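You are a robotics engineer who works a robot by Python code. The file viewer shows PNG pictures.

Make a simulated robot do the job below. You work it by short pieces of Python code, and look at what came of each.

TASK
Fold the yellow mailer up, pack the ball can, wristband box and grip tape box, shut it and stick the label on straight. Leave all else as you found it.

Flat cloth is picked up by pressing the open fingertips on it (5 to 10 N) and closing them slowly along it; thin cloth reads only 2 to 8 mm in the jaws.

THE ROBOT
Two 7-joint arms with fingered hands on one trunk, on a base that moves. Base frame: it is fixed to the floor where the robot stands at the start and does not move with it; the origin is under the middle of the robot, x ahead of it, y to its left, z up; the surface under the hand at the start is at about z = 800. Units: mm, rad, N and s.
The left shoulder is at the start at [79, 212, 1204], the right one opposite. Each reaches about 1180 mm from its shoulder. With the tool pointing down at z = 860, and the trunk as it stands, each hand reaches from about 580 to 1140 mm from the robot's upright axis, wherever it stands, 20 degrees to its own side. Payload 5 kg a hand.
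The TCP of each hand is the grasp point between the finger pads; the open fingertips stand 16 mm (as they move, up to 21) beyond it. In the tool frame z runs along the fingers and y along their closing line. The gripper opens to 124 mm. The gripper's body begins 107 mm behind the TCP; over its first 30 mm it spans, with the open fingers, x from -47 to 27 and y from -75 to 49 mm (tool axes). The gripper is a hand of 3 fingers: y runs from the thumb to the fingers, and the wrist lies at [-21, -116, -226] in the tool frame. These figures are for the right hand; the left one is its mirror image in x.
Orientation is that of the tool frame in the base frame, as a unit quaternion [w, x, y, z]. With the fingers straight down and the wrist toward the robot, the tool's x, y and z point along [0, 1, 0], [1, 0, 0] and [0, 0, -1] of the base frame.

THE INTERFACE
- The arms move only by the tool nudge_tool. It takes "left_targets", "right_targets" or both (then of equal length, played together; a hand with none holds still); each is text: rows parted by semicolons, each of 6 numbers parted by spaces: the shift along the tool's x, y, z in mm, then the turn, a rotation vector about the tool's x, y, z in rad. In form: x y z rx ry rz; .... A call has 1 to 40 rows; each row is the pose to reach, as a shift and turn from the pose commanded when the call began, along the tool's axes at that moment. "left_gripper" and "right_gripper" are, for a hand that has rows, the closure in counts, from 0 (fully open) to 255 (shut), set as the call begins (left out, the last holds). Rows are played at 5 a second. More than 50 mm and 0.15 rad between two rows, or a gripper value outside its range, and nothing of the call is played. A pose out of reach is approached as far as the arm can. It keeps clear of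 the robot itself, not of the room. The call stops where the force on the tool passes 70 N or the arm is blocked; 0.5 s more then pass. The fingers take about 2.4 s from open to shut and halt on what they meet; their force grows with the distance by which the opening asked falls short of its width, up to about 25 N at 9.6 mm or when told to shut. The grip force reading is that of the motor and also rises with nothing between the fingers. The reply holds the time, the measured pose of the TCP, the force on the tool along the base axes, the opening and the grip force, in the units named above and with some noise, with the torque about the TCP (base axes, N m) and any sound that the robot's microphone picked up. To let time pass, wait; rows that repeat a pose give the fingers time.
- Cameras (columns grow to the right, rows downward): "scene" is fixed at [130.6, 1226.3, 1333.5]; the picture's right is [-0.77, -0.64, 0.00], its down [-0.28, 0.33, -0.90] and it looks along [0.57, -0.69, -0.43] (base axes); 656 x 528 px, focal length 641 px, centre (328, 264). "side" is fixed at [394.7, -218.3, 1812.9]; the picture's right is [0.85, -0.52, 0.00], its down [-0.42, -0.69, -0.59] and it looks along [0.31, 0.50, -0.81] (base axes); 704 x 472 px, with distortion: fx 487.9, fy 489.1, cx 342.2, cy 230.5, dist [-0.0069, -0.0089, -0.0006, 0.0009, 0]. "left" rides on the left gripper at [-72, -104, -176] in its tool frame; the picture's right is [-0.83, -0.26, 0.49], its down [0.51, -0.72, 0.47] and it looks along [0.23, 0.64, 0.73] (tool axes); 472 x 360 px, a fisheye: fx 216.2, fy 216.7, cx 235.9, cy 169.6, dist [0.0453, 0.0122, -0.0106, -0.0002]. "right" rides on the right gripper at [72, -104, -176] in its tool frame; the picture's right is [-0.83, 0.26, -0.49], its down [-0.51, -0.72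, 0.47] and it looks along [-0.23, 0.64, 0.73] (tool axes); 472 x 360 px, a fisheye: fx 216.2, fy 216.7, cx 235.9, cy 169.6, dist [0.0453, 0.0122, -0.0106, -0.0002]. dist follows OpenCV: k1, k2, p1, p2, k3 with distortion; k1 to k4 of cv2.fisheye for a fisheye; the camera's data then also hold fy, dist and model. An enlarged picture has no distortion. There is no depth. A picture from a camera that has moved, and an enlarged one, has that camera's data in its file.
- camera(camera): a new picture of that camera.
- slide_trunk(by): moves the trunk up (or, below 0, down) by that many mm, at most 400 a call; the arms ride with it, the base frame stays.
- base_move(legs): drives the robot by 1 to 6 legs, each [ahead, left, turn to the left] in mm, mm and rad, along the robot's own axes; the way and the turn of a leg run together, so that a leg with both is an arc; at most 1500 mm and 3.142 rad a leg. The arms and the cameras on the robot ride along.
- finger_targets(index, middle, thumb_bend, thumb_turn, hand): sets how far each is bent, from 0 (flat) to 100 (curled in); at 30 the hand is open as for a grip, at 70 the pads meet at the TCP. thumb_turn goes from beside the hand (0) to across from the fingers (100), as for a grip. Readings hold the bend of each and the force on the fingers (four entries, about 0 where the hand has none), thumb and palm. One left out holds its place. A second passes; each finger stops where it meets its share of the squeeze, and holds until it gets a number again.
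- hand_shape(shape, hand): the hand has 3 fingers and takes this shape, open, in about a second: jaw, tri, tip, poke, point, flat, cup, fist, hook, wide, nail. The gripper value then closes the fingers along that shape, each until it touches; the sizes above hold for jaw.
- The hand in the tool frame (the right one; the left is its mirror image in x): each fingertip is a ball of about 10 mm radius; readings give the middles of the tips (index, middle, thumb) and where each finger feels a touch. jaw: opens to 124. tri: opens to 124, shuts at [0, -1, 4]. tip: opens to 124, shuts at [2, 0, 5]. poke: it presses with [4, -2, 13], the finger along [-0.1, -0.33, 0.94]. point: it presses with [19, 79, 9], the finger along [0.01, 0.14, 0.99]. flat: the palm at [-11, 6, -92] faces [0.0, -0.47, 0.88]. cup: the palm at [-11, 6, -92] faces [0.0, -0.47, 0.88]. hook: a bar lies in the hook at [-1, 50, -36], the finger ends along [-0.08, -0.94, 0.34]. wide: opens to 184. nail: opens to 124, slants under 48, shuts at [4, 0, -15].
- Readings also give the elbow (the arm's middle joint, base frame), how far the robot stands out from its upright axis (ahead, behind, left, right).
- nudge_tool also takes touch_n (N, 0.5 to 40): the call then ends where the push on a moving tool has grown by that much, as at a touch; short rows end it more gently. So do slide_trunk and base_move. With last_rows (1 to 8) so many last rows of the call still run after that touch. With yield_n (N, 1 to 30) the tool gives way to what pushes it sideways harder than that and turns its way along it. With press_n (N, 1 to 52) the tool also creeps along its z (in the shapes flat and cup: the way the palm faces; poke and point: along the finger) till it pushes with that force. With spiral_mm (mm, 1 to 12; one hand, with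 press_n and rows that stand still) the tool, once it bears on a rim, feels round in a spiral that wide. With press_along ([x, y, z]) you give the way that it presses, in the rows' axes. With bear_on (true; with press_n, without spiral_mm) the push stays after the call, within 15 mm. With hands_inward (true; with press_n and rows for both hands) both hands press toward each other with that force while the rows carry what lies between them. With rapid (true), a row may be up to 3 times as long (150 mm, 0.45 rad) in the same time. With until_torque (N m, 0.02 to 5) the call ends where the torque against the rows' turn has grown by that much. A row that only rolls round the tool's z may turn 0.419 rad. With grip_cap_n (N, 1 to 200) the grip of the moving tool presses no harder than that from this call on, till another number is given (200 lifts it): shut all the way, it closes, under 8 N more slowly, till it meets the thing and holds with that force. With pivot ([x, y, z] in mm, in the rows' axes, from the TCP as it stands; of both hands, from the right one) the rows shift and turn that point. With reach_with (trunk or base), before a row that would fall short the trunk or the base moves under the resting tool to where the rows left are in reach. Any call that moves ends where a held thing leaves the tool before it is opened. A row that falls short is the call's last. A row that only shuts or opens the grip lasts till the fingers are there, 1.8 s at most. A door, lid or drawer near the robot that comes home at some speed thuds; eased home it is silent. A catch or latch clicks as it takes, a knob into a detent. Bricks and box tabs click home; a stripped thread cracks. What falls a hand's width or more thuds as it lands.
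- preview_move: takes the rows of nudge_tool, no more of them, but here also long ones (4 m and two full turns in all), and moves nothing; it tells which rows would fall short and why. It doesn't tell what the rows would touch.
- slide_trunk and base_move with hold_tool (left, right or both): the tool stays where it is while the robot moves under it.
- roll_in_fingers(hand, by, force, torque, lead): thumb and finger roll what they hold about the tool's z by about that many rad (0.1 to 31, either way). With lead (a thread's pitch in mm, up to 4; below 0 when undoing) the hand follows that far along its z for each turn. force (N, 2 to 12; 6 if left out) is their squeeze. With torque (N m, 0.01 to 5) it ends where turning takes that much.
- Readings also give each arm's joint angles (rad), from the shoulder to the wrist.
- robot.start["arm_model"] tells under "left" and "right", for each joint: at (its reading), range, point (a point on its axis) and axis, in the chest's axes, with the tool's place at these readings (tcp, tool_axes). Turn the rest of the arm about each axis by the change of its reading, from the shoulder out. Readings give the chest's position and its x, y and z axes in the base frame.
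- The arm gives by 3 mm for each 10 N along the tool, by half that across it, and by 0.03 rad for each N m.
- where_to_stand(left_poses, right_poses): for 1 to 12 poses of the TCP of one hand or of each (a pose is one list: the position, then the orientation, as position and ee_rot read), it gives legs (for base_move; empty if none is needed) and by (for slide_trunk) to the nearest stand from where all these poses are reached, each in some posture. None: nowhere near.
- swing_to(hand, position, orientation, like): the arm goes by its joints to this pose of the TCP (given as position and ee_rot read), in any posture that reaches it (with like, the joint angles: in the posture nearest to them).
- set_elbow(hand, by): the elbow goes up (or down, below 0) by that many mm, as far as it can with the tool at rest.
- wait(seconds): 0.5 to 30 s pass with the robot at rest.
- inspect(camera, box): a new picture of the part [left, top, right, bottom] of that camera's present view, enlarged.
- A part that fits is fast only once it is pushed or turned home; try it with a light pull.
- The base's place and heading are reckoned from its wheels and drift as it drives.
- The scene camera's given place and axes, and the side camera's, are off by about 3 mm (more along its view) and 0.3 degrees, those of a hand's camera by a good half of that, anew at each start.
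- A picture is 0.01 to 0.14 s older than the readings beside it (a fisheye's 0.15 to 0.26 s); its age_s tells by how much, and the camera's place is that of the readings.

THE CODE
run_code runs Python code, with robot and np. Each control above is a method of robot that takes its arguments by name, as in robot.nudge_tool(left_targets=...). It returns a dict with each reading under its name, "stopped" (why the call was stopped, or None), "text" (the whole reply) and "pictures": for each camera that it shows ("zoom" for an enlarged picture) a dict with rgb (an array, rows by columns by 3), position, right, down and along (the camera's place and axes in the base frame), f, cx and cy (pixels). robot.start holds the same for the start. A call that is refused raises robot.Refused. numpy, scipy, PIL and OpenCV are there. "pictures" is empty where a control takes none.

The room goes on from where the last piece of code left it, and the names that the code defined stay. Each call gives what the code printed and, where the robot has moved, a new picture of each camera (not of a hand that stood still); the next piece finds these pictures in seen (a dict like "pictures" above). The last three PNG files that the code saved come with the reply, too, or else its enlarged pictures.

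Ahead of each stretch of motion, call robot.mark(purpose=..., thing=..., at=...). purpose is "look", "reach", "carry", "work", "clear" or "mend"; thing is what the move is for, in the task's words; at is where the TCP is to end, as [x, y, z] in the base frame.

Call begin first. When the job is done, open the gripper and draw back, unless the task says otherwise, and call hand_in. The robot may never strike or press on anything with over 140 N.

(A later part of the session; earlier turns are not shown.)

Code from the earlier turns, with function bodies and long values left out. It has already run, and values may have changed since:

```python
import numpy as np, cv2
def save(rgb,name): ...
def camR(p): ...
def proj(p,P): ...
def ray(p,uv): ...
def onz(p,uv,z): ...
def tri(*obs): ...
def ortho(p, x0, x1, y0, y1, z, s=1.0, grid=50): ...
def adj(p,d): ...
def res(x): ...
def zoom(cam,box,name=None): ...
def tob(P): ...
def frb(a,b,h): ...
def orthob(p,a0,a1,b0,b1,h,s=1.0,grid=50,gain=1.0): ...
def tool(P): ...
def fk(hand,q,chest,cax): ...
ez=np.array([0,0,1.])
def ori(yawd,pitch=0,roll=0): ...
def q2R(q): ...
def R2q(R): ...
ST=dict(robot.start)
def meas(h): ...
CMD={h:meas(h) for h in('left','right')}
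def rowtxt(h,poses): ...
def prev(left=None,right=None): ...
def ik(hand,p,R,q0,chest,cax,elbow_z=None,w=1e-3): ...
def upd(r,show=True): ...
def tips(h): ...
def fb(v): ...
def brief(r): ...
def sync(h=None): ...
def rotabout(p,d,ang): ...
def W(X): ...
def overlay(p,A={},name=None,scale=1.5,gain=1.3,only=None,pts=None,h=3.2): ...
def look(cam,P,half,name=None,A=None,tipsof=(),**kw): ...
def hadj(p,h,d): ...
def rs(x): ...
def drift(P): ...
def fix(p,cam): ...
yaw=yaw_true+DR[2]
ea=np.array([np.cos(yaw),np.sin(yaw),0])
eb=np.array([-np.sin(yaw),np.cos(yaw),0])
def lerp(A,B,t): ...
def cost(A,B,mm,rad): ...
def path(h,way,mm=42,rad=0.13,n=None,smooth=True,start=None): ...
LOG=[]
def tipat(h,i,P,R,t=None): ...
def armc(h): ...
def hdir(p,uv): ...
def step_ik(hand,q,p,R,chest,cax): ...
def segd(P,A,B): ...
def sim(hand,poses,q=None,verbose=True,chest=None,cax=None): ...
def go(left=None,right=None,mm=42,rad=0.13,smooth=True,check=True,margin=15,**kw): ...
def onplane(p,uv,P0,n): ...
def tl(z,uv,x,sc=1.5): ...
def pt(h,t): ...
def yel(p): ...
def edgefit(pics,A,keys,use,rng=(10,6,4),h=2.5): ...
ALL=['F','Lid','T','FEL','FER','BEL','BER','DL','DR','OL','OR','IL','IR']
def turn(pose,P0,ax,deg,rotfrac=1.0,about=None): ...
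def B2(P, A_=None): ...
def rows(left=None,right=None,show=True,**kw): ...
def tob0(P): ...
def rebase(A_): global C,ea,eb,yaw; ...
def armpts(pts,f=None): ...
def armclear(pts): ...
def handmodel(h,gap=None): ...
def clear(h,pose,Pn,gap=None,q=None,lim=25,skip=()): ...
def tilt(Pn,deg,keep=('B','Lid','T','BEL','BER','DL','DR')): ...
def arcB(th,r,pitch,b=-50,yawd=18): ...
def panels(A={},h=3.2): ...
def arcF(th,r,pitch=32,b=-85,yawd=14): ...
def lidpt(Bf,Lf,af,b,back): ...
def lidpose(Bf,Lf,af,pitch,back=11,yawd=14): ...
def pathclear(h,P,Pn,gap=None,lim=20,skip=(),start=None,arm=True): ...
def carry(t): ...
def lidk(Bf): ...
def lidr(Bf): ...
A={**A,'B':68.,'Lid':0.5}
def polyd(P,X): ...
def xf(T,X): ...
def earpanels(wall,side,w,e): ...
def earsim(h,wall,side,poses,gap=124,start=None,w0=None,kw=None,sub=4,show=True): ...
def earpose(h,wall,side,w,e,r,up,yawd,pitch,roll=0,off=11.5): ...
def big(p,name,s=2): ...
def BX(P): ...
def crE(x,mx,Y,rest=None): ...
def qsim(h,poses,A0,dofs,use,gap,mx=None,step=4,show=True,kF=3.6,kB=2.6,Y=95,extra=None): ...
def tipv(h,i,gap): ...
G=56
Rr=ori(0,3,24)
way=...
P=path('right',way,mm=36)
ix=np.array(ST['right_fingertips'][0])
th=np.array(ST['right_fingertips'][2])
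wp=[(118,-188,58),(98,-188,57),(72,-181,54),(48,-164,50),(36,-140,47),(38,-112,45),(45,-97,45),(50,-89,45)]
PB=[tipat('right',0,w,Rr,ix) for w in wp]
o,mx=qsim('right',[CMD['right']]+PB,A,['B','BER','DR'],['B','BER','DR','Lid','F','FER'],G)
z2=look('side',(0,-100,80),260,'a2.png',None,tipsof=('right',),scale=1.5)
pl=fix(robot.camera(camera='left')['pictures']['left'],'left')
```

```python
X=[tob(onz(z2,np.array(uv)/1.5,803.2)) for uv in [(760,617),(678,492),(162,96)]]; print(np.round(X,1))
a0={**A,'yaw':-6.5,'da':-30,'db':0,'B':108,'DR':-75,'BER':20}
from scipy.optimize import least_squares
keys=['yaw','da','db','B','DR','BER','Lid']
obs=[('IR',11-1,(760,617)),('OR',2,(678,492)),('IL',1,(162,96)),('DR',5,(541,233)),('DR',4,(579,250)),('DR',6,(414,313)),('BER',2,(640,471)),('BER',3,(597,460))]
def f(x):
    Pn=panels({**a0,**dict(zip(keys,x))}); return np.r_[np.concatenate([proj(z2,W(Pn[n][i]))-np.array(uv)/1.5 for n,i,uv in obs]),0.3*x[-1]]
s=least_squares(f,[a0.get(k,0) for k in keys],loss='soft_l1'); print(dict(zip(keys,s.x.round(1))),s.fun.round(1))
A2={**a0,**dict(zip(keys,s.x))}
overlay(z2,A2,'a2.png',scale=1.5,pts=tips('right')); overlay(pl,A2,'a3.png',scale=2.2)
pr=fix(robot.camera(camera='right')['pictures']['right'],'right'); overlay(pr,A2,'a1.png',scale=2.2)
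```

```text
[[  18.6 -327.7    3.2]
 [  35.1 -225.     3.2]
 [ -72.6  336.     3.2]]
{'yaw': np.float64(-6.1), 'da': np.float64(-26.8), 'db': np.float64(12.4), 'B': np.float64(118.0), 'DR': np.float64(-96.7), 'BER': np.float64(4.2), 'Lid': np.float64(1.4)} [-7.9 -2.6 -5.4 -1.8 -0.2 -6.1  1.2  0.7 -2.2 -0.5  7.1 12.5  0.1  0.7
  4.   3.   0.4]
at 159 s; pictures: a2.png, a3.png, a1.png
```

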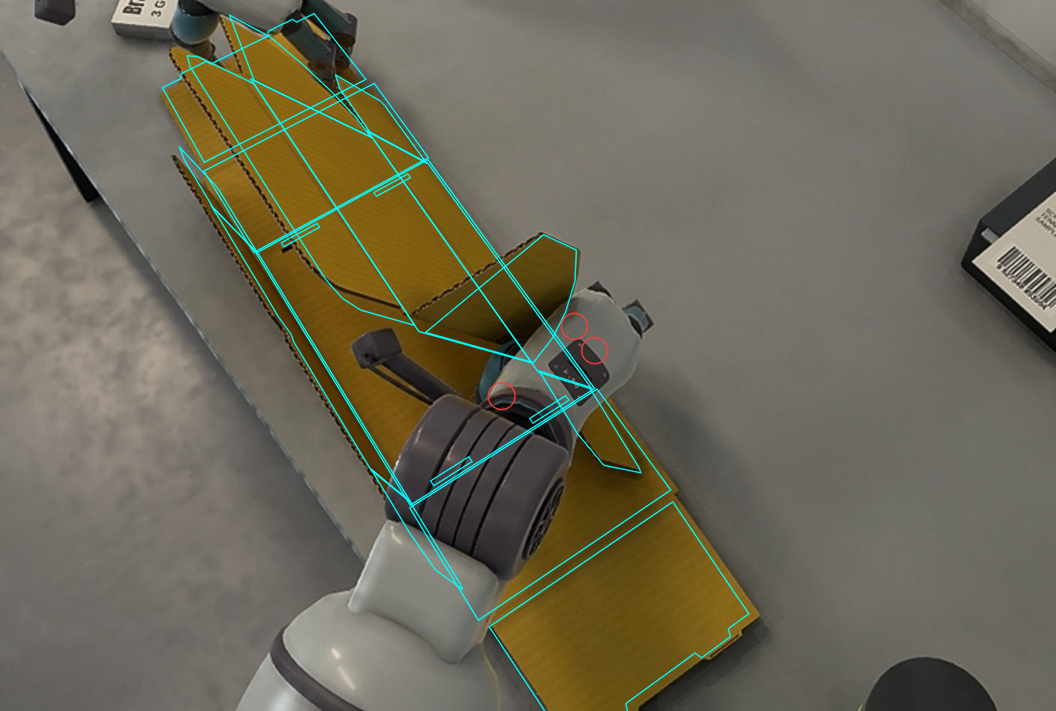

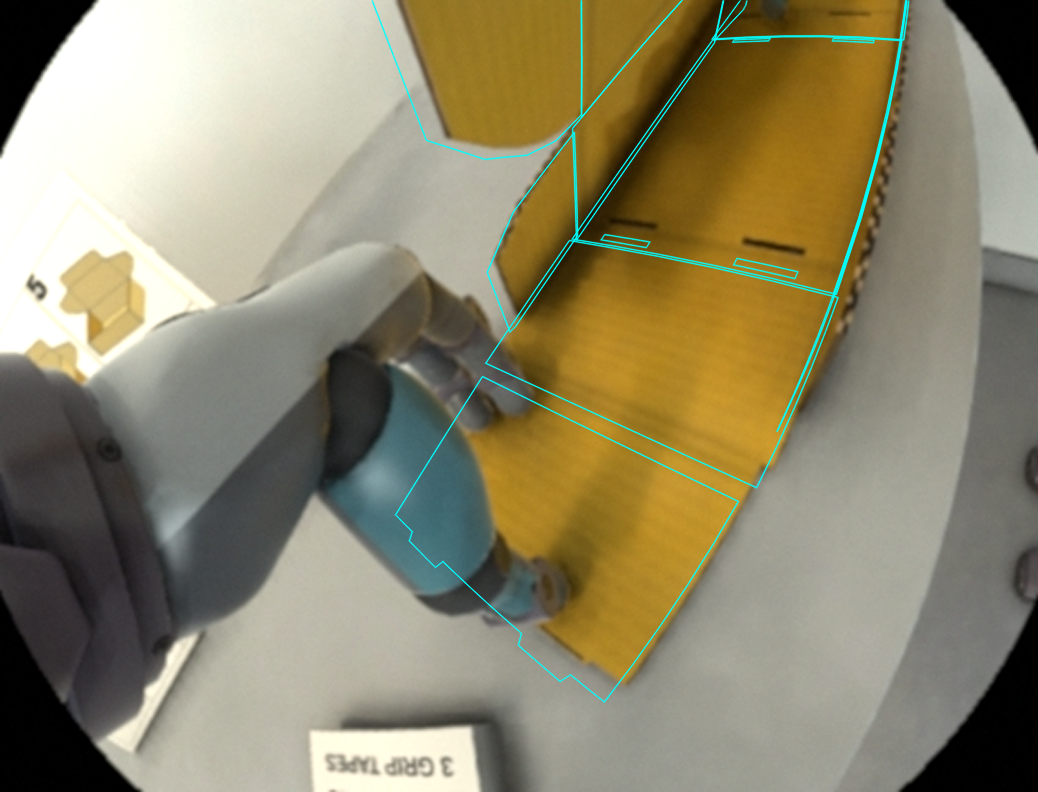

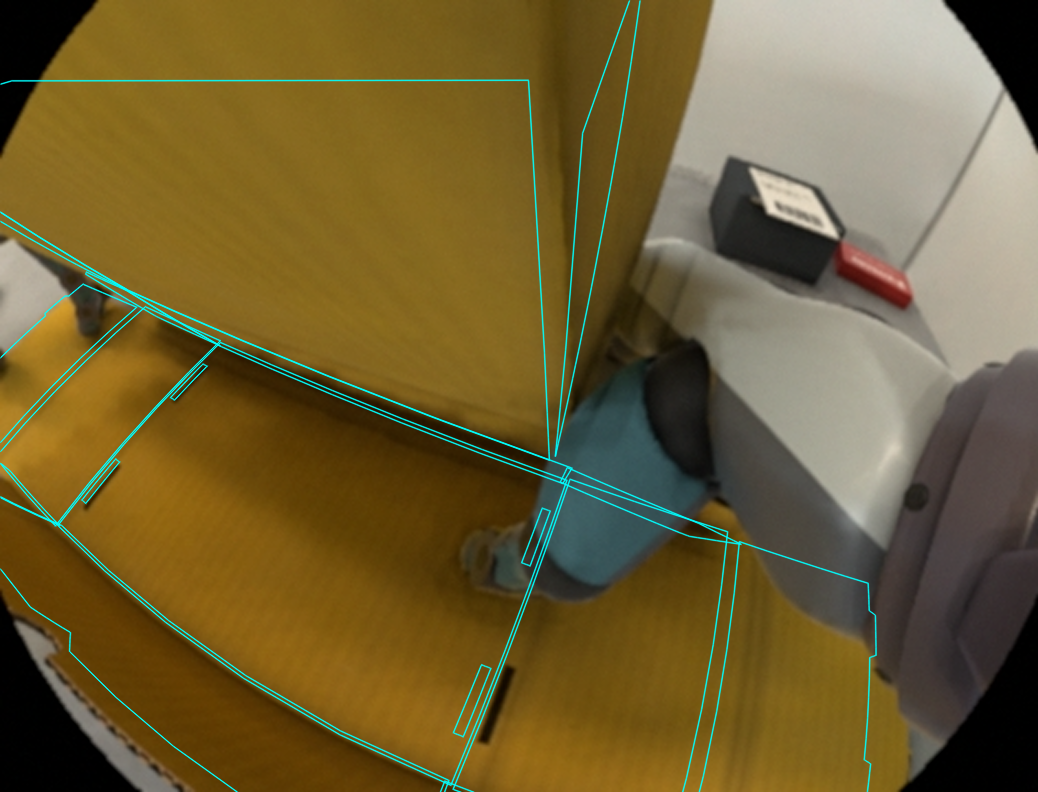

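```python
obs2=[(z2,'IR',10,(760,617),1.5),(z2,'OR',2,(678,492),1.5),(z2,'DR',5,(541,233),1.5),(z2,'DR',4,(579,250),1.5),(z2,'DR',6,(414,313),1.5),(z2,'BER',2,(640,471),1.5),(z2,'BER',3,(597,460),1.5),
 (pl,'IL',1,(628,682),2.2),(pl,'OL',1,(772,467),2.2),(pl,'DL',4,(447,138),2.2),(pl,'BEL',3,(497,258),2.2),(z2,'FEL',3,(174,156),1.5)]
keys=['yaw','da','db','B','DR','BER','Lid','F']
def f(x):
    Pn=panels({**a0,**dict(zip(keys,x))}); return np.r_[np.concatenate([proj(p,W(Pn[n][i]))-np.array(uv)/s for p,n,i,uv,s in obs2])]
s=least_squares(f,[A2.get(k,0) for k in keys],loss='soft_l1'); print(dict(zip(keys,s.x.round(1))),s.fun.round(1))
A2={**a0,**dict(zip(keys,s.x))}
overlay(z2,A2,'a2.png',scale=1.5,pts=tips('right')); overlay(pl,A2,'a3.png',scale=2.2); overlay(pr,A2,'a1.png',scale=2.2)
print(clear('right',meas('right'),panels(A2),gap=55,lim=20))
```

```text
{'yaw': np.float64(-5.1), 'da': np.float64(-27.3), 'db': np.float64(6.6), 'B': np.float64(117.6), 'DR': np.float64(-99.3), 'BER': np.float64(9.2), 'Lid': np.float64(3.1), 'F': np.float64(75.3)} [-1.  -2.2 -0.1 -0.6  0.7  1.6 -2.2 -0.6 10.7 18.5  0.2  5.5  4.8  8.3
 -1.6  5.8 -0.1  3.3 -0.1 -5.6 -0.4  2.4  0.5  0.9]
{'B:thumb': 15, 'B:middle': 12, 'B:index': 15, 'Lid:thumb': -1, 'Lid:cam': 7, 'T:cam': -4, 'BER:thumb': 17, 'BER:middle': 15, 'DR:thumb': -1, 'DR:cam': 8, 'DR:index': 4, 'DR:palmA': 3}
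at 159 s; pictures: a2.png, a3.png, a1.png
```

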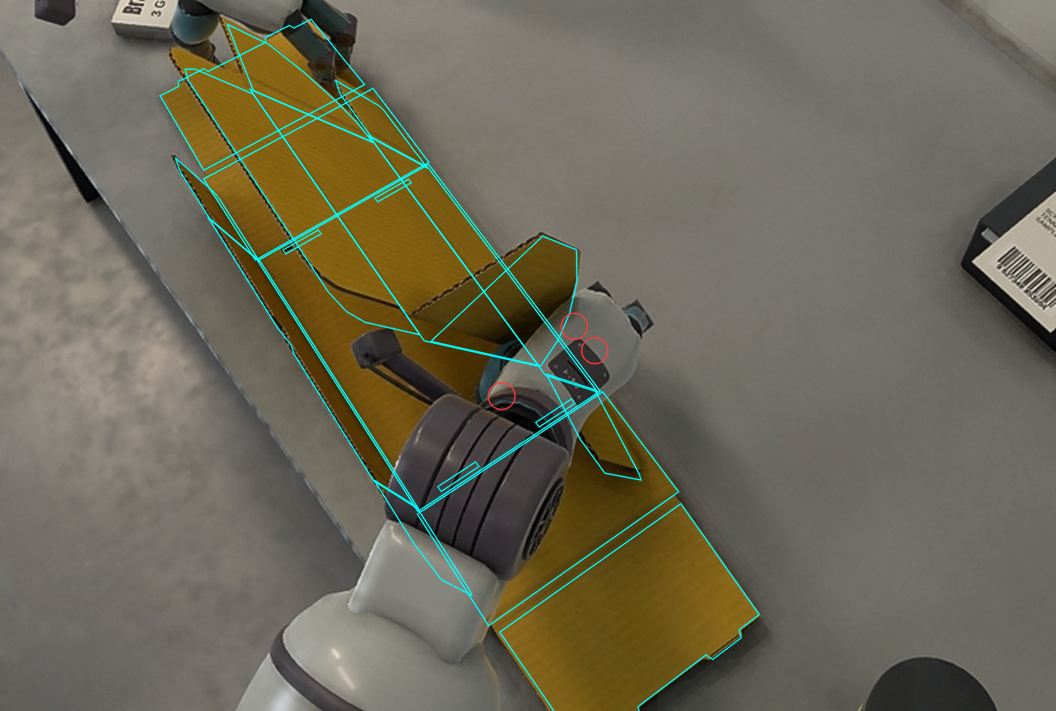

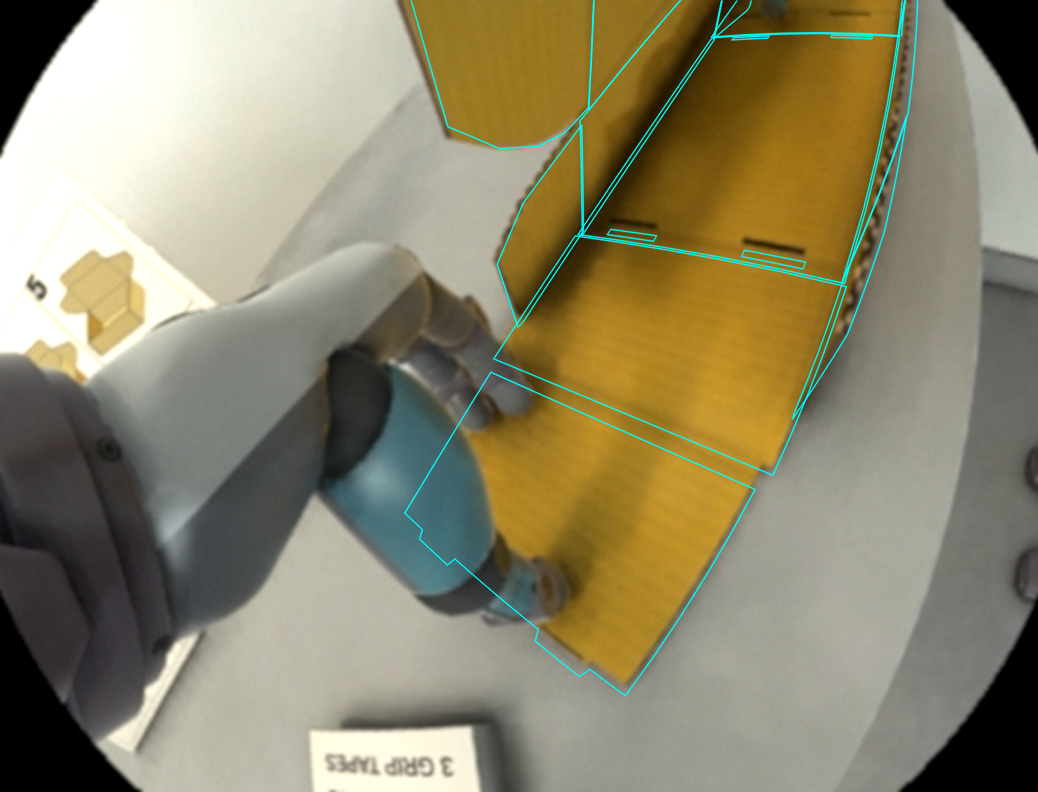

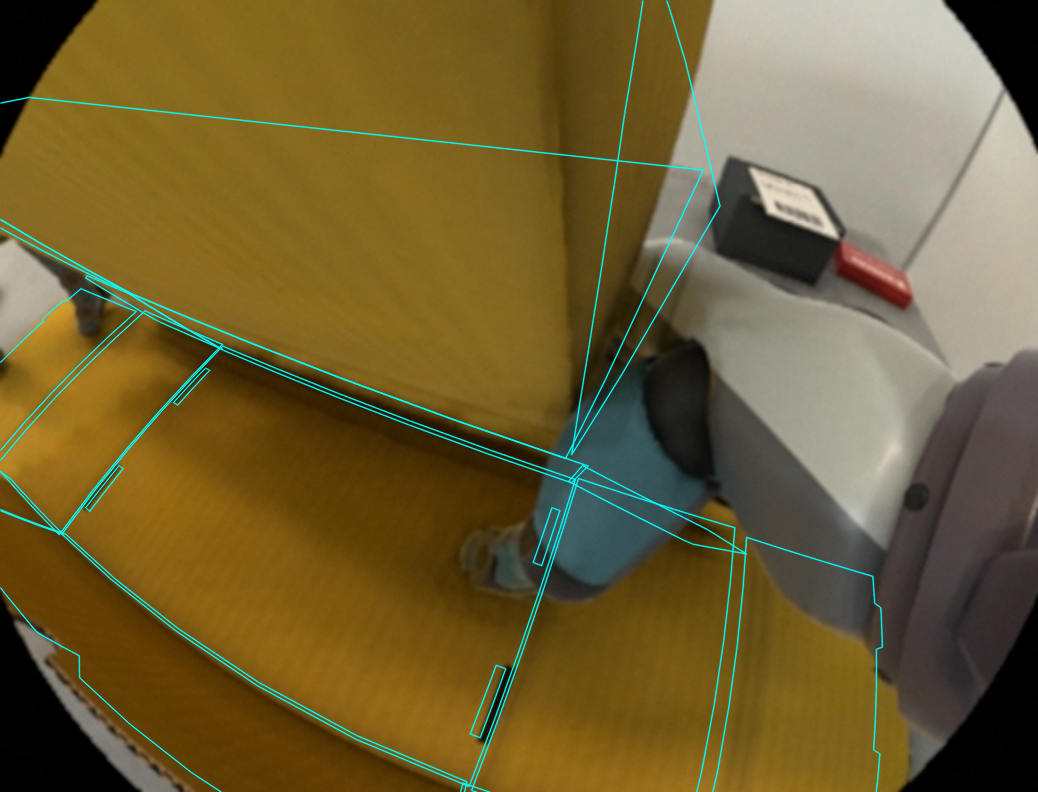

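```python
sync('right')
wp=[(52,-135,48),(60,-178,52),(78,-200,57),(94,-203,60)]
P=[tipat('right',0,w,Rr,ix) for w in wp]
sim('right',path('right',P))
robot.mark(purpose='mend',thing='free the back wall and dust flap',at=[float(v) for v in P[-1][0]])
r=go(right=P,mm=20)
Ag={**A,'yaw':-5.1,'da':-27,'db':3,'DR':-45,'B':70}
z1=look('right',(70,-170,80),150,'a1.png',Ag,tipsof=('right',),scale=1.5)
z2=look('side',(0,-50,80),330,'a2.png',Ag,tipsof=('right',),scale=1.5)
pl=fix(robot.camera(camera='left')['pictures']['left'],'left'); overlay(pl,Ag,'a3.png',scale=2.2)
```

```text
right q [ 0.32  0.37 -0.05  1.96  0.52 -1.2   0.46] err 0.0 elbow [-474. -432.  103.] wrist [ -71. -320.  252.] {'can': 66, 'tab': 123, 'wall': 80, 'board': 553}
t 160.7 stopped: None ["right joints allow a turn about the tool's z of: [1.745, -3.665]", 'stops so far: 1']
  l tcp [  9.7 277.2  18.3] F [-2.1  4.5 31.8] gap 73.4 ff [15.3, 3.0, 0.0, 0.0, 14.2, 0.0] elb [-408.  577.  433.] 
     tips [[36.4, 242.9, 15.0], [55.0, 257.6, 15.7], [-25.5, 315.6, 15.6]]
  r tcp [  55.3 -210.6   61.9] F [ 0.8  0.3 -0.8] gap 55.4 ff [0.1, 0.0, 0.0, 0.0, 0.0, 0.1] elb [-472. -432.  104.] 
     tips [[93.0, -201.0, 62.5], [93.9, -223.0, 53.5], [16.2, -208.1, 56.9]]
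at 161 s; pictures: scene, right, side, a1.png, a2.png, a3.png
```

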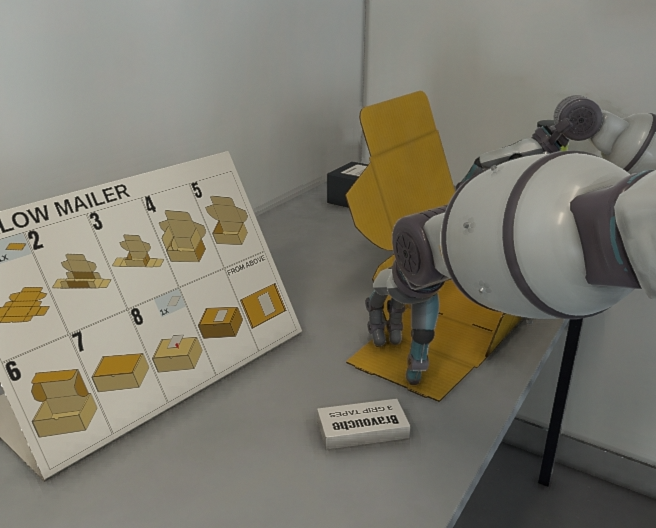

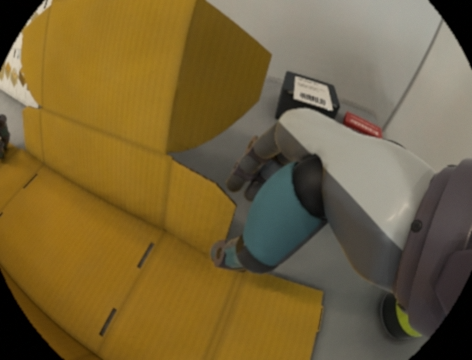

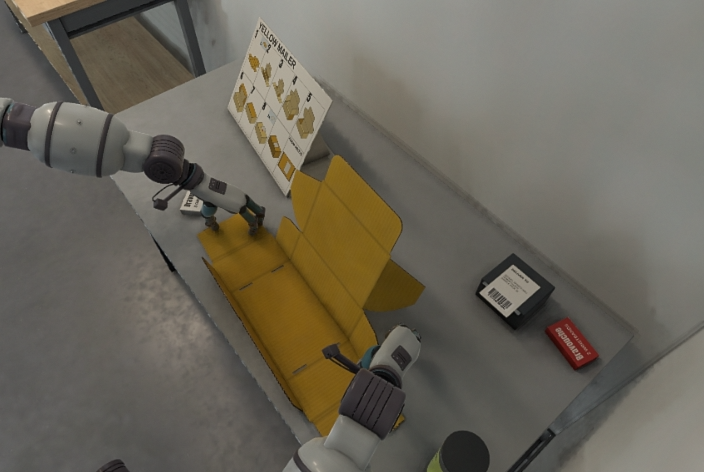

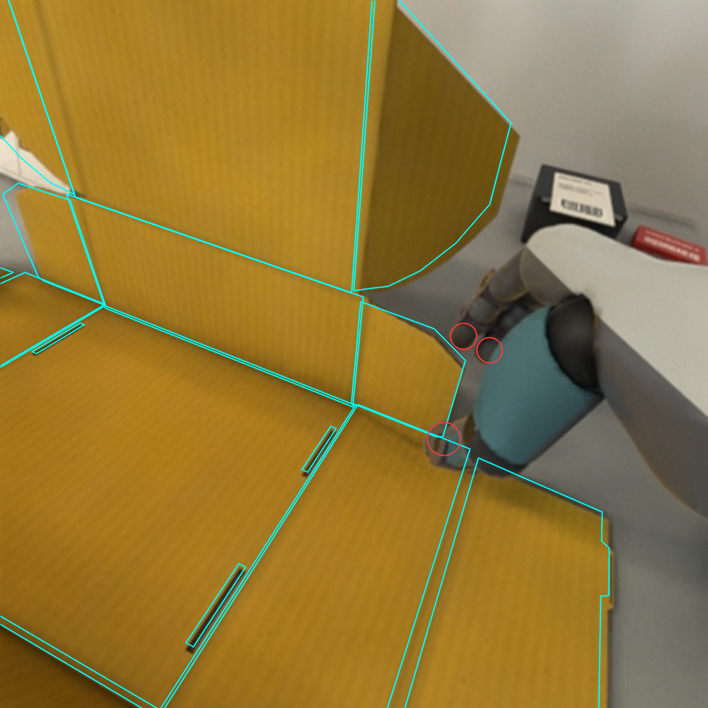

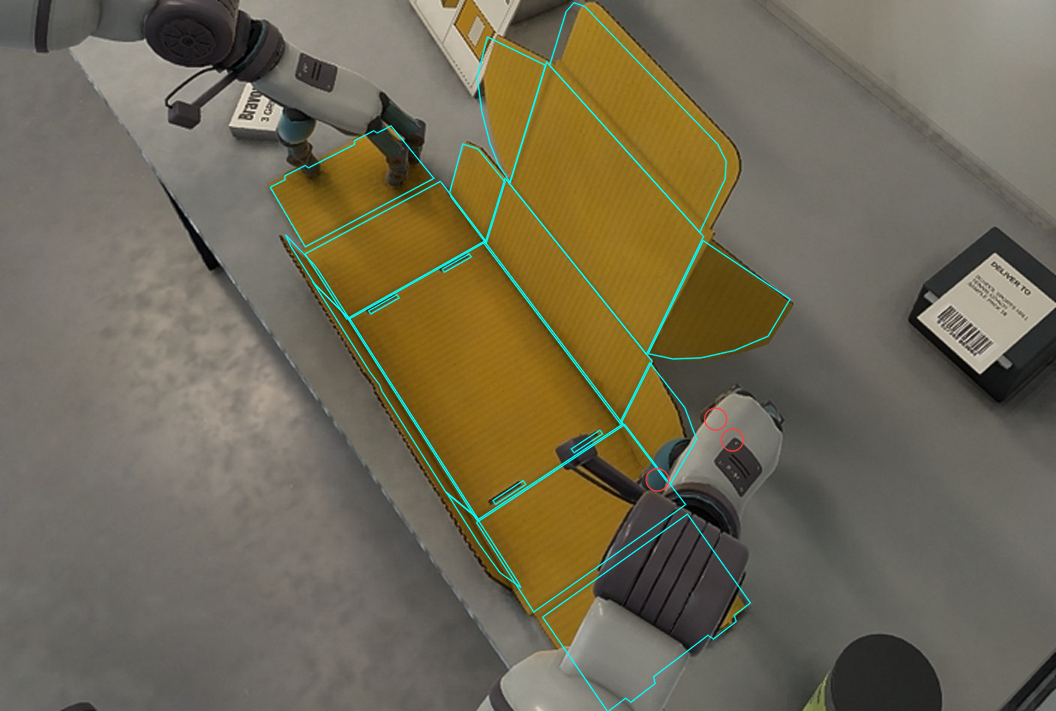

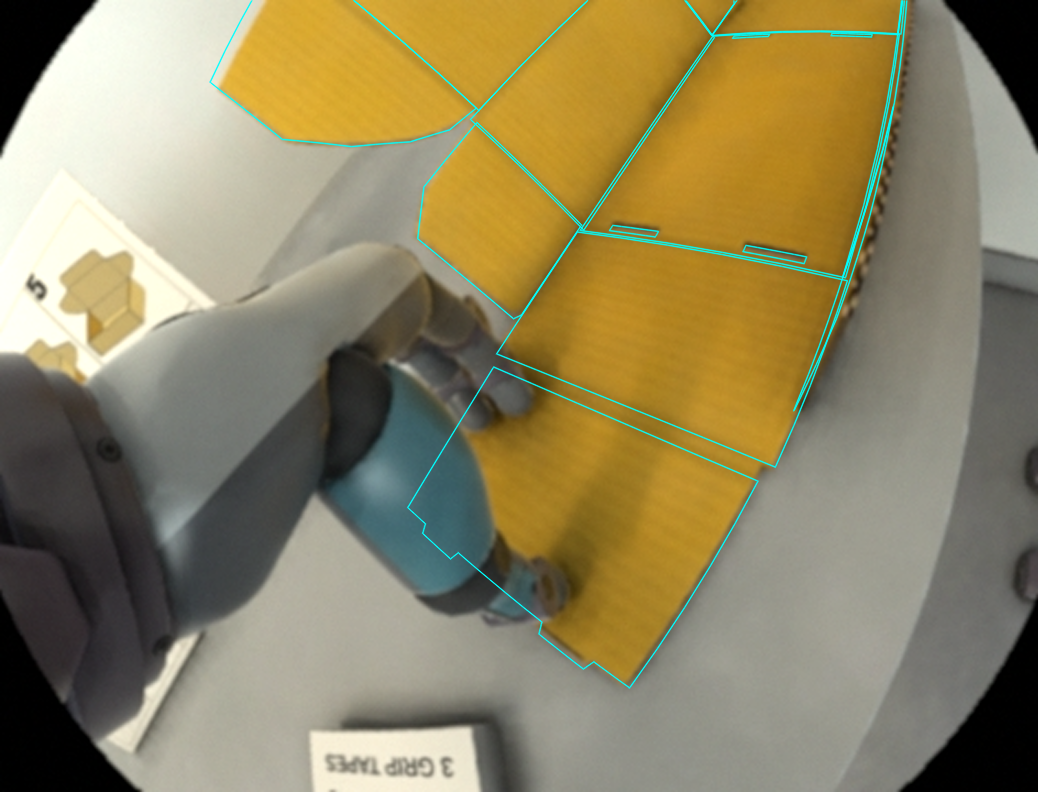

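```python
pr=fix(robot.camera(camera='right')['pictures']['right'],'right')
Ag.update(BER=6,T=-5,Lid=-2)
A3=edgefit([z1,z2,pl,pr],Ag,['yaw','da','db','B','Lid','T','DR','DL','BER','F'],ALL)
overlay(z2,A3,'a2.png',scale=1.5); overlay(z1,A3,'a1.png',scale=1.5,pts=tips('right'))
for n in('base','IR','IL','F'): print(n,np.array([tob0(W(p)) for p in panels(A3)[n]]).round(0)[[0,1,-2,-1]].tolist())
```

```text
fit {'yaw': -5.8, 'da': -31.41, 'db': 2.69, 'B': 64.72, 'Lid': 3.42, 'T': -1.54, 'DR': -42.86, 'DL': 2.35, 'BER': 7.0, 'F': 77.81} 473 med 0.9
base [[-168.0, -82.0, 3.0], [-8.0, -114.0, 3.0], [42.0, 135.0, 3.0], [-118.0, 168.0, 3.0]]
IR [[-186.0, -186.0, 3.0], [-202.0, -278.0, 3.0], [-53.0, -308.0, 3.0], [-31.0, -217.0, 3.0]]
IL [[-95.0, 270.0, 3.0], [-74.0, 362.0, 3.0], [75.0, 332.0, 3.0], [60.0, 239.0, 3.0]]
F [[-166.0, -80.0, 2.0], [-187.0, -76.0, 97.0], [-137.0, 170.0, 97.0], [-117.0, 166.0, 2.0]]
at 161 s; pictures: a2.png, a1.png
```

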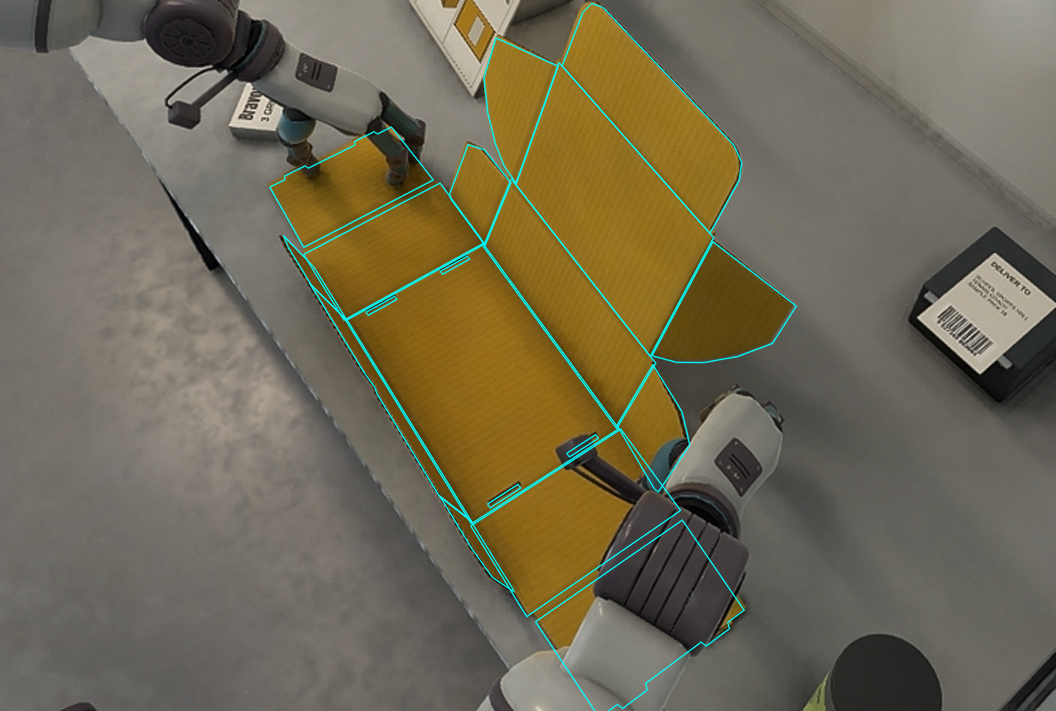

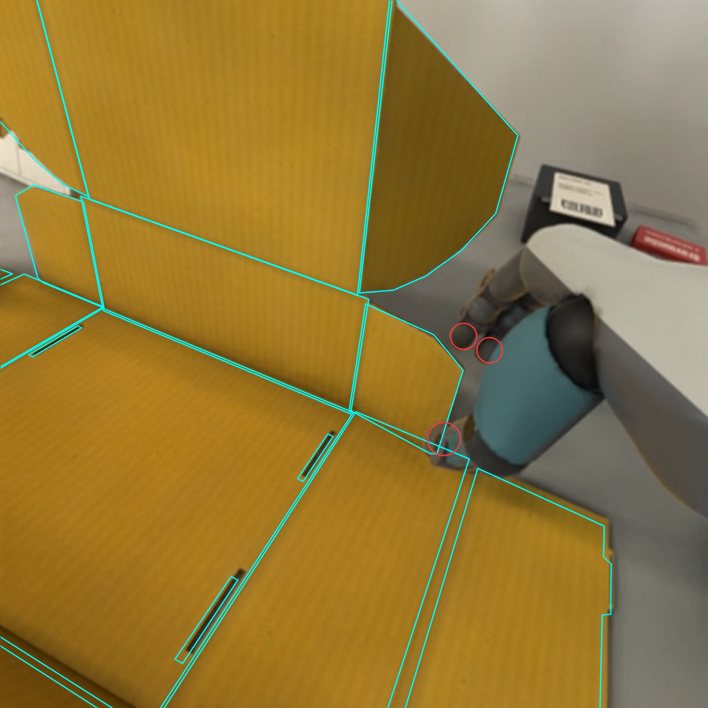

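```python
A=rebase({**A3,'yaw':-5.3,'da':-28.3,'db':2.5,'B':67.5,'Lid':1,'T':0,'DR':-43,'DL':0,'BER':6,'F':78})
print(A, np.degrees(yaw))
print('R tips',[tob(t).round(0) for t in tips('right')],'L',tob(meas('left')[0]).round(0))
sync()
def yawof(R): return np.degrees(np.arctan2(R[:,1]@eb,R[:,1]@ea))
print(yawof(meas('left')[1]),yawof(meas('right')[1]))
Lh=(W((9,-5,17)),ori(0,0,0))
way=[(meas('left')[0]+[0,0,32],meas('left')[1]),(W((0,170,42)),ori(-15)),(W((4,20,36)),ori(0)),(W((9,-5,22)),ori(0))]
P=path('left',way); print(len(P),pathclear('left',P,panels(A),gap=90,lim=14,skip=('base','OL','IL')))
qL,_=sim('left',P); print(prev(left=P)['text'])
print(clear('left',Lh,panels(A),gap=90,lim=20),clear('left',Lh,panels({**A,'B':76}),gap=90,lim=8))
def hh(pl_,gl,ql,pr_,gr,qr):
    o=[]
    for h,p,g,q in(('left',pl_,gl,ql),('right',pr_,gr,qr)):
        P,rad,N=handmodel(h,g); P=BX(p[0]+P@p[1].T)
        if q is not None:
            Pa,ra=armpts(fk(h,q,ST['chest position'],ST['chest axes'])[2],tob); P=np.vstack([P,Pa]); rad=np.r_[rad,ra]; N=np.r_[N,['arm']*len(ra)]
        o.append((P,rad,N))
    D=np.linalg.norm(o[0][0][:,None]-o[1][0][None],axis=2)-o[0][1][:,None]-o[1][1][None]; i,j=np.unravel_index(D.argmin(),D.shape)
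    return int(D.min()),str(o[0][2][i]),str(o[1][2][j])
Rr=ori(4,3,24)
wp=[(124,-190,58),(100,-187,57),(76,-180,54),(52,-164,50),(38,-140,47),(38,-112,45),(45,-97,45),(50,-89,45)]
PB=[tipat('right',0,w,Rr,ix) for w in wp]
qR,_=sim('right',path('right',PB)); print(hh(Lh,90,qL,PB[-1],56,qR))
o,mx=qsim('right',PB,A,['B','BER','DR'],['B','BER','DR','Lid','F','FER'],G,Y=140,kB=2.3,extra=lambda Pn,d:max(d['B']-77,0)**2)
```

```text
{'yaw': 0.0, 'da': 0.0, 'db': 0.0, 'B': 67.5, 'Lid': 1, 'F': 78, 'DR': -43, 'BER': 6, 'T': 0, 'DL': 0} 3.3879874412787756
R tips [array([ 140., -191.,   62.]), array([ 143., -213.,   53.]), array([  64., -206.,   57.])] L [ 13. 277.  18.]
-35.134287931034976 4.14548817134265
8 {'B:middle': (3, 8), 'B:index': (9, 8)}
left q [ 1.16  0.62 -1.48  1.97  0.35 -1.26  1.27] err 0.0 elbow [-314.  404.  298.] wrist [-107.   16.  248.] {'can': 408, 'tab': 161, 'wall': 556, 'board': 268}
every row is in reach
left fingertips at the last pose, as now bent (base frame): [[600.0, 275.0, 800.0], [603.0, 299.0, 800.0], [505.0, 284.0, 803.0]]
{'base:thumb': -2, 'base:middle': -2, 'base:index': -2, 'B:middle': 1, 'B:index': 8} {'base:thumb': -2, 'base:middle': -2, 'base:index': -2, 'B:middle': -2, 'B:index': 7}
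right q [ 0.2   0.21 -0.19  2.12  0.24 -1.23  0.58] err 0.0 elbow [-473. -408.   76.] wrist [-107. -218.  237.] {'can': 92, 'tab': 132, 'wall': 83, 'board': 546}
(14, 'cam', 'cam')
1 B 77 BER 7 DR -8 ['BER:index6 h81 -0']
2 B 77 BER 28 DR -0 ['BER:index4 h72 -0']
3 B 77 BER 55 DR -0 ['BER:index0 h51 -1']
4 B 71 BER 84 DR -0 ['BER:index0 h48 -1']
5 B 61 BER 110 DR -0 ['BER:index0 h46 -1']
6 B 57 BER 125 DR -0 ['BER:index0 h46 -1']
7 B 55 BER 133 DR -0 ['BER:index0 h46 -1']
at 161 s; pictures: scene, side
```

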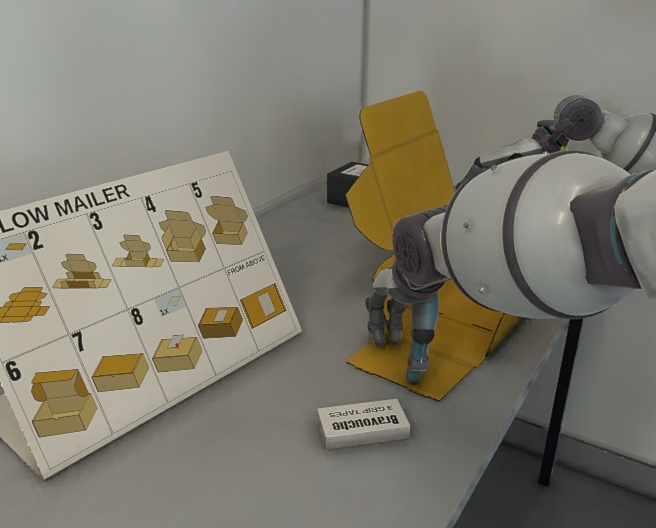

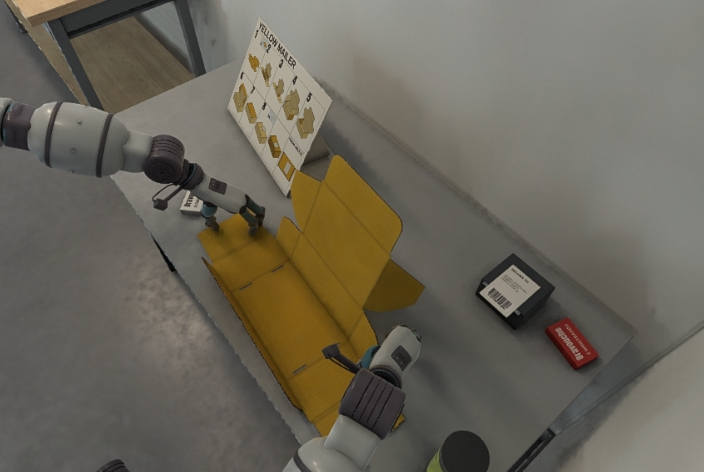

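```python
import re,ast
def cal(h,show=True):
    t=robot.preview_move(**{h+'_targets':'0 0 0 0 0 0'})['text']; m=re.search(r'\[\[.*\]\]',t); X=np.array(ast.literal_eval(m.group(0)))
    d=X.mean(0)-np.mean(tips(h),0); p,R=meas(h)
    CMD[h]=(p+d,R) if np.linalg.norm(d)>1.2 else CMD[h]
    if show: print('cmd-meas',h,(d@np.array([ea,eb,ez]).T).round(1))
    return d
sync(); cal('left'); cal('right')
p0=meas('left')
way=[(p0[0]+[0,0,22],p0[1]),(W((0,170,44)),ori(-15)),(W((3,30,38)),ori(0)),(W((8,8,25)),ori(0))]
P=path('left',way); print(prev(left=P)['text'])
robot.mark(purpose='reach',thing='hold the mailer base at the back wall',at=[float(v) for v in way[-1][0]])
r=go(left=way,left_gripper=130,mm=44)
```

```text
cmd-meas left [ -1.7   1.  -16.7]
cmd-meas right [ 1.1  0.4 -1.6]
every row is in reach
left fingertips at the last pose, as now bent (base frame): [[601.0, 287.0, 820.0], [603.0, 311.0, 820.0], [505.0, 296.0, 823.0]]
t 163.5 stopped: None ["left joints allow a turn about the tool's z of: [4.014, -1.047]", 'stops so far: 1']
  l tcp [10.6  7.2 23.7] F [ 0.3 -0.4 -0.1] gap 88.0 ff [0.0, 0.0, 0.1, 0.0, 0.0, 0.0] elb [-313.  411.  298.] 
     tips [[64.5, 0.3, 18.6], [65.1, 23.5, 18.8], [-45.5, 7.0, 20.7]]
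  r tcp [ 105.1 -206.1   60.1] F [-0.1  0.3  0.3] gap 55.4 ff [0.0, 0.0, 0.0, 0.1, 0.0, 0.1] elb [-401. -474.  104.] 
     tips [[141.8, -193.1, 60.6], [144.7, -215.0, 51.6], [66.0, -207.2, 55.2]]
at 163 s; pictures: scene, left, side
```

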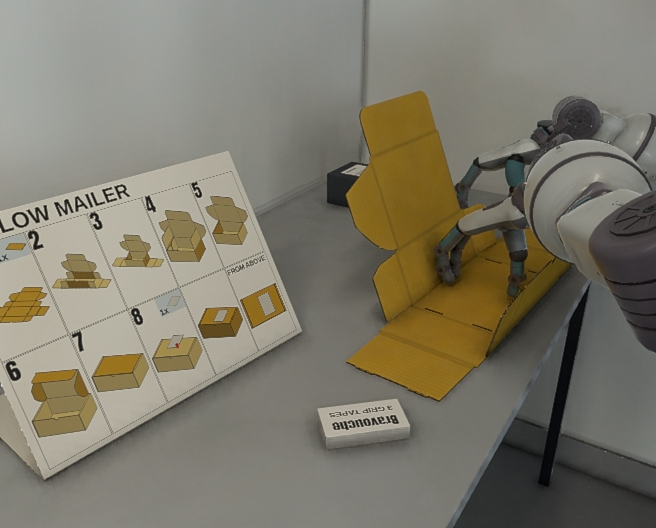

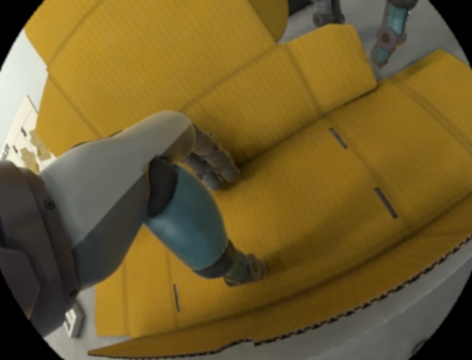

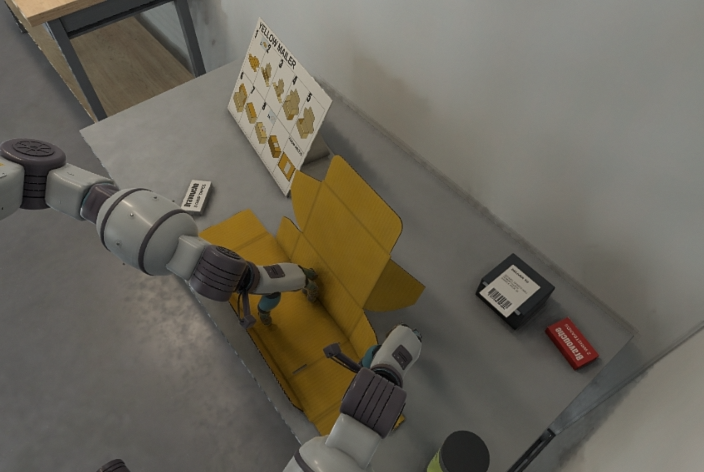

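```python
robot.mark(purpose='work',thing='hold the mailer base down',at=[float(v) for v in W((10,7,17))])
r=rows(left=[CMD['left']]*3,press_n=32,bear_on=True)
pl=fix(robot.camera(camera='left')['pictures']['left'],'left'); pr=fix(robot.camera(camera='right')['pictures']['right'],'right')
z2=look('side',(0,-50,80),330)
A3=edgefit([z2,pl,pr],A,['yaw','da','db','B','BER','F'],ALL)
overlay(pl,A3,'a3.png',scale=2.2,pts=tips('left')+tips('right')); overlay(pr,A3,'a1.png',scale=2.2,pts=tips('left')+tips('right'))
```

```text
t 164.6 stopped: None ["left joints allow a turn about the tool's z of: [4.014, -1.745]", 'stops so far: 1']
  l tcp [10.   6.2 18.4] F [ 1.3  1.3 27.7] gap 89.3 ff [3.2, 11.1, 0.0, 0.0, 13.2, 0.1] elb [-316.  410.  299.] 
     tips [[64.0, -0.6, 13.9], [62.9, 23.5, 14.9], [-45.8, 4.7, 15.0]]
  r tcp [ 103.1 -203.2   58. ] F [ 0.1 -0.5  0.5] gap 55.4 ff [0.0, 0.0, 0.0, 0.0, 0.1, 0.0] elb [-403. -475.  104.] 
     tips [[139.8, -190.2, 58.5], [142.7, -212.1, 49.5], [64.0, -204.2, 53.1]]
fit {'yaw': -0.29, 'da': -1.73, 'db': 0.32, 'B': 66.3, 'BER': 8.72, 'F': 77.09} 342 med 1.01
at 165 s; pictures: scene, left, side, a3.png, a1.png
```

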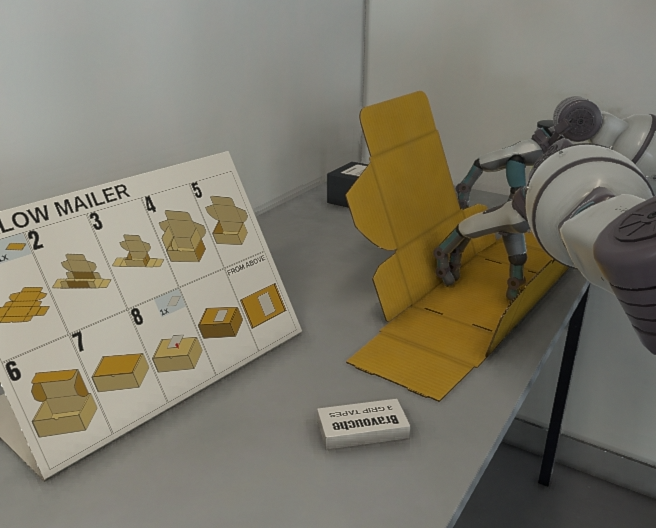

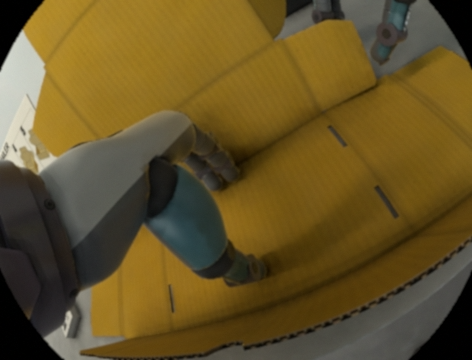

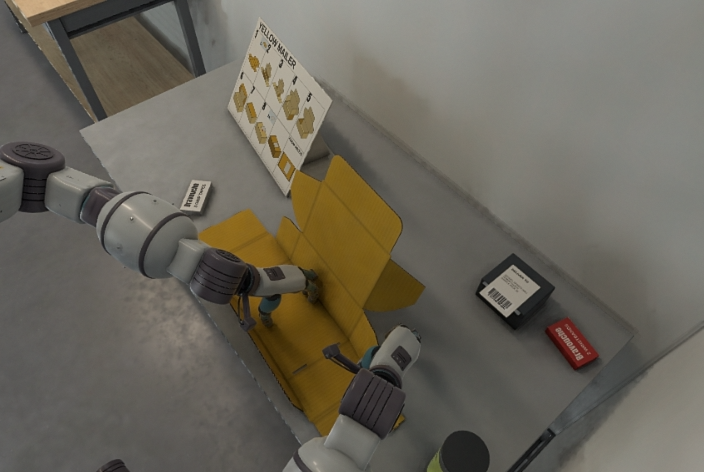

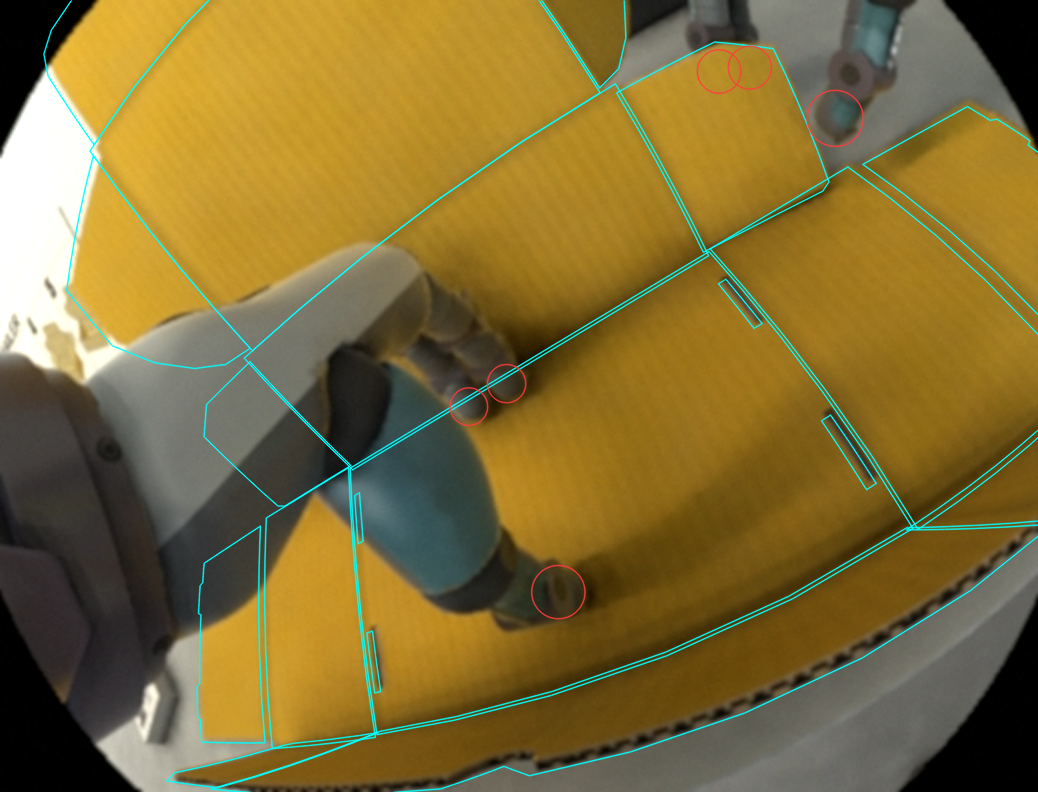

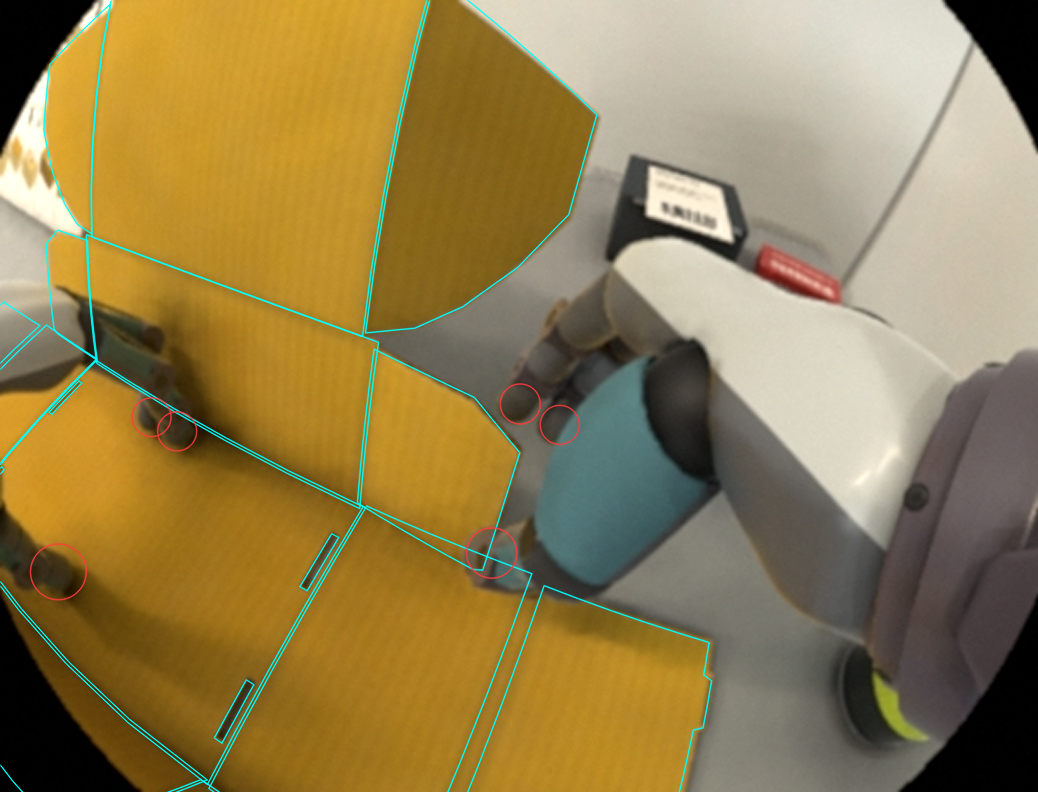

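```python
cal('right'); ix=np.array(ST['right_fingertips'][0])
wp=[(118,-190,53),(96,-187,52),(72,-179,50),(52,-164,47)]
PB=[tipat('right',0,w,Rr,ix) for w in wp]
robot.mark(purpose='work',thing='fold the back right ear in',at=[float(v) for v in tipat('right',0,(49,-89,44),Rr,ix)[0]])
r=go(right=PB,mm=14)
pl=fix(robot.camera(camera='left')['pictures']['left'],'left'); pr=fix(robot.camera(camera='right')['pictures']['right'],'right')
A3={**A,'B':74,'BER':83}
overlay(pl,A3,'a3.png',scale=2.2,pts=tips('left')+tips('right')); overlay(pr,A3,'a1.png',scale=2.2,pts=tips('left')+tips('right'))
```

```text
cmd-meas right [ 1.  -0.8  2.3]
t 166.7 stopped: None ["right joints allow a turn about the tool's z of: [1.571, -4.014]", 'stops so far: 1']
  l tcp [ 9.6  6.1 18.8] F [-1.7  1.4 31.7] gap 90.1 ff [0.0, 19.1, 0.0, 0.1, 13.3, 0.1] elb [-318.  409.  296.] 
     tips [[64.4, -2.1, 14.1], [63.6, 22.7, 14.4], [-46.2, 4.6, 15.2]]
  r tcp [  14.3 -177.3   44.9] F [ 1.1 -1.3  0.7] gap 56.6 ff [1.4, 0.0, 0.0, 0.1, 0.1, 0.1] elb [-485. -463.   92.] 
     tips [[51.5, -165.7, 47.1], [53.7, -186.8, 36.4], [-24.9, -177.4, 39.9]]
at 167 s; pictures: scene, right, side, a3.png, a1.png
```

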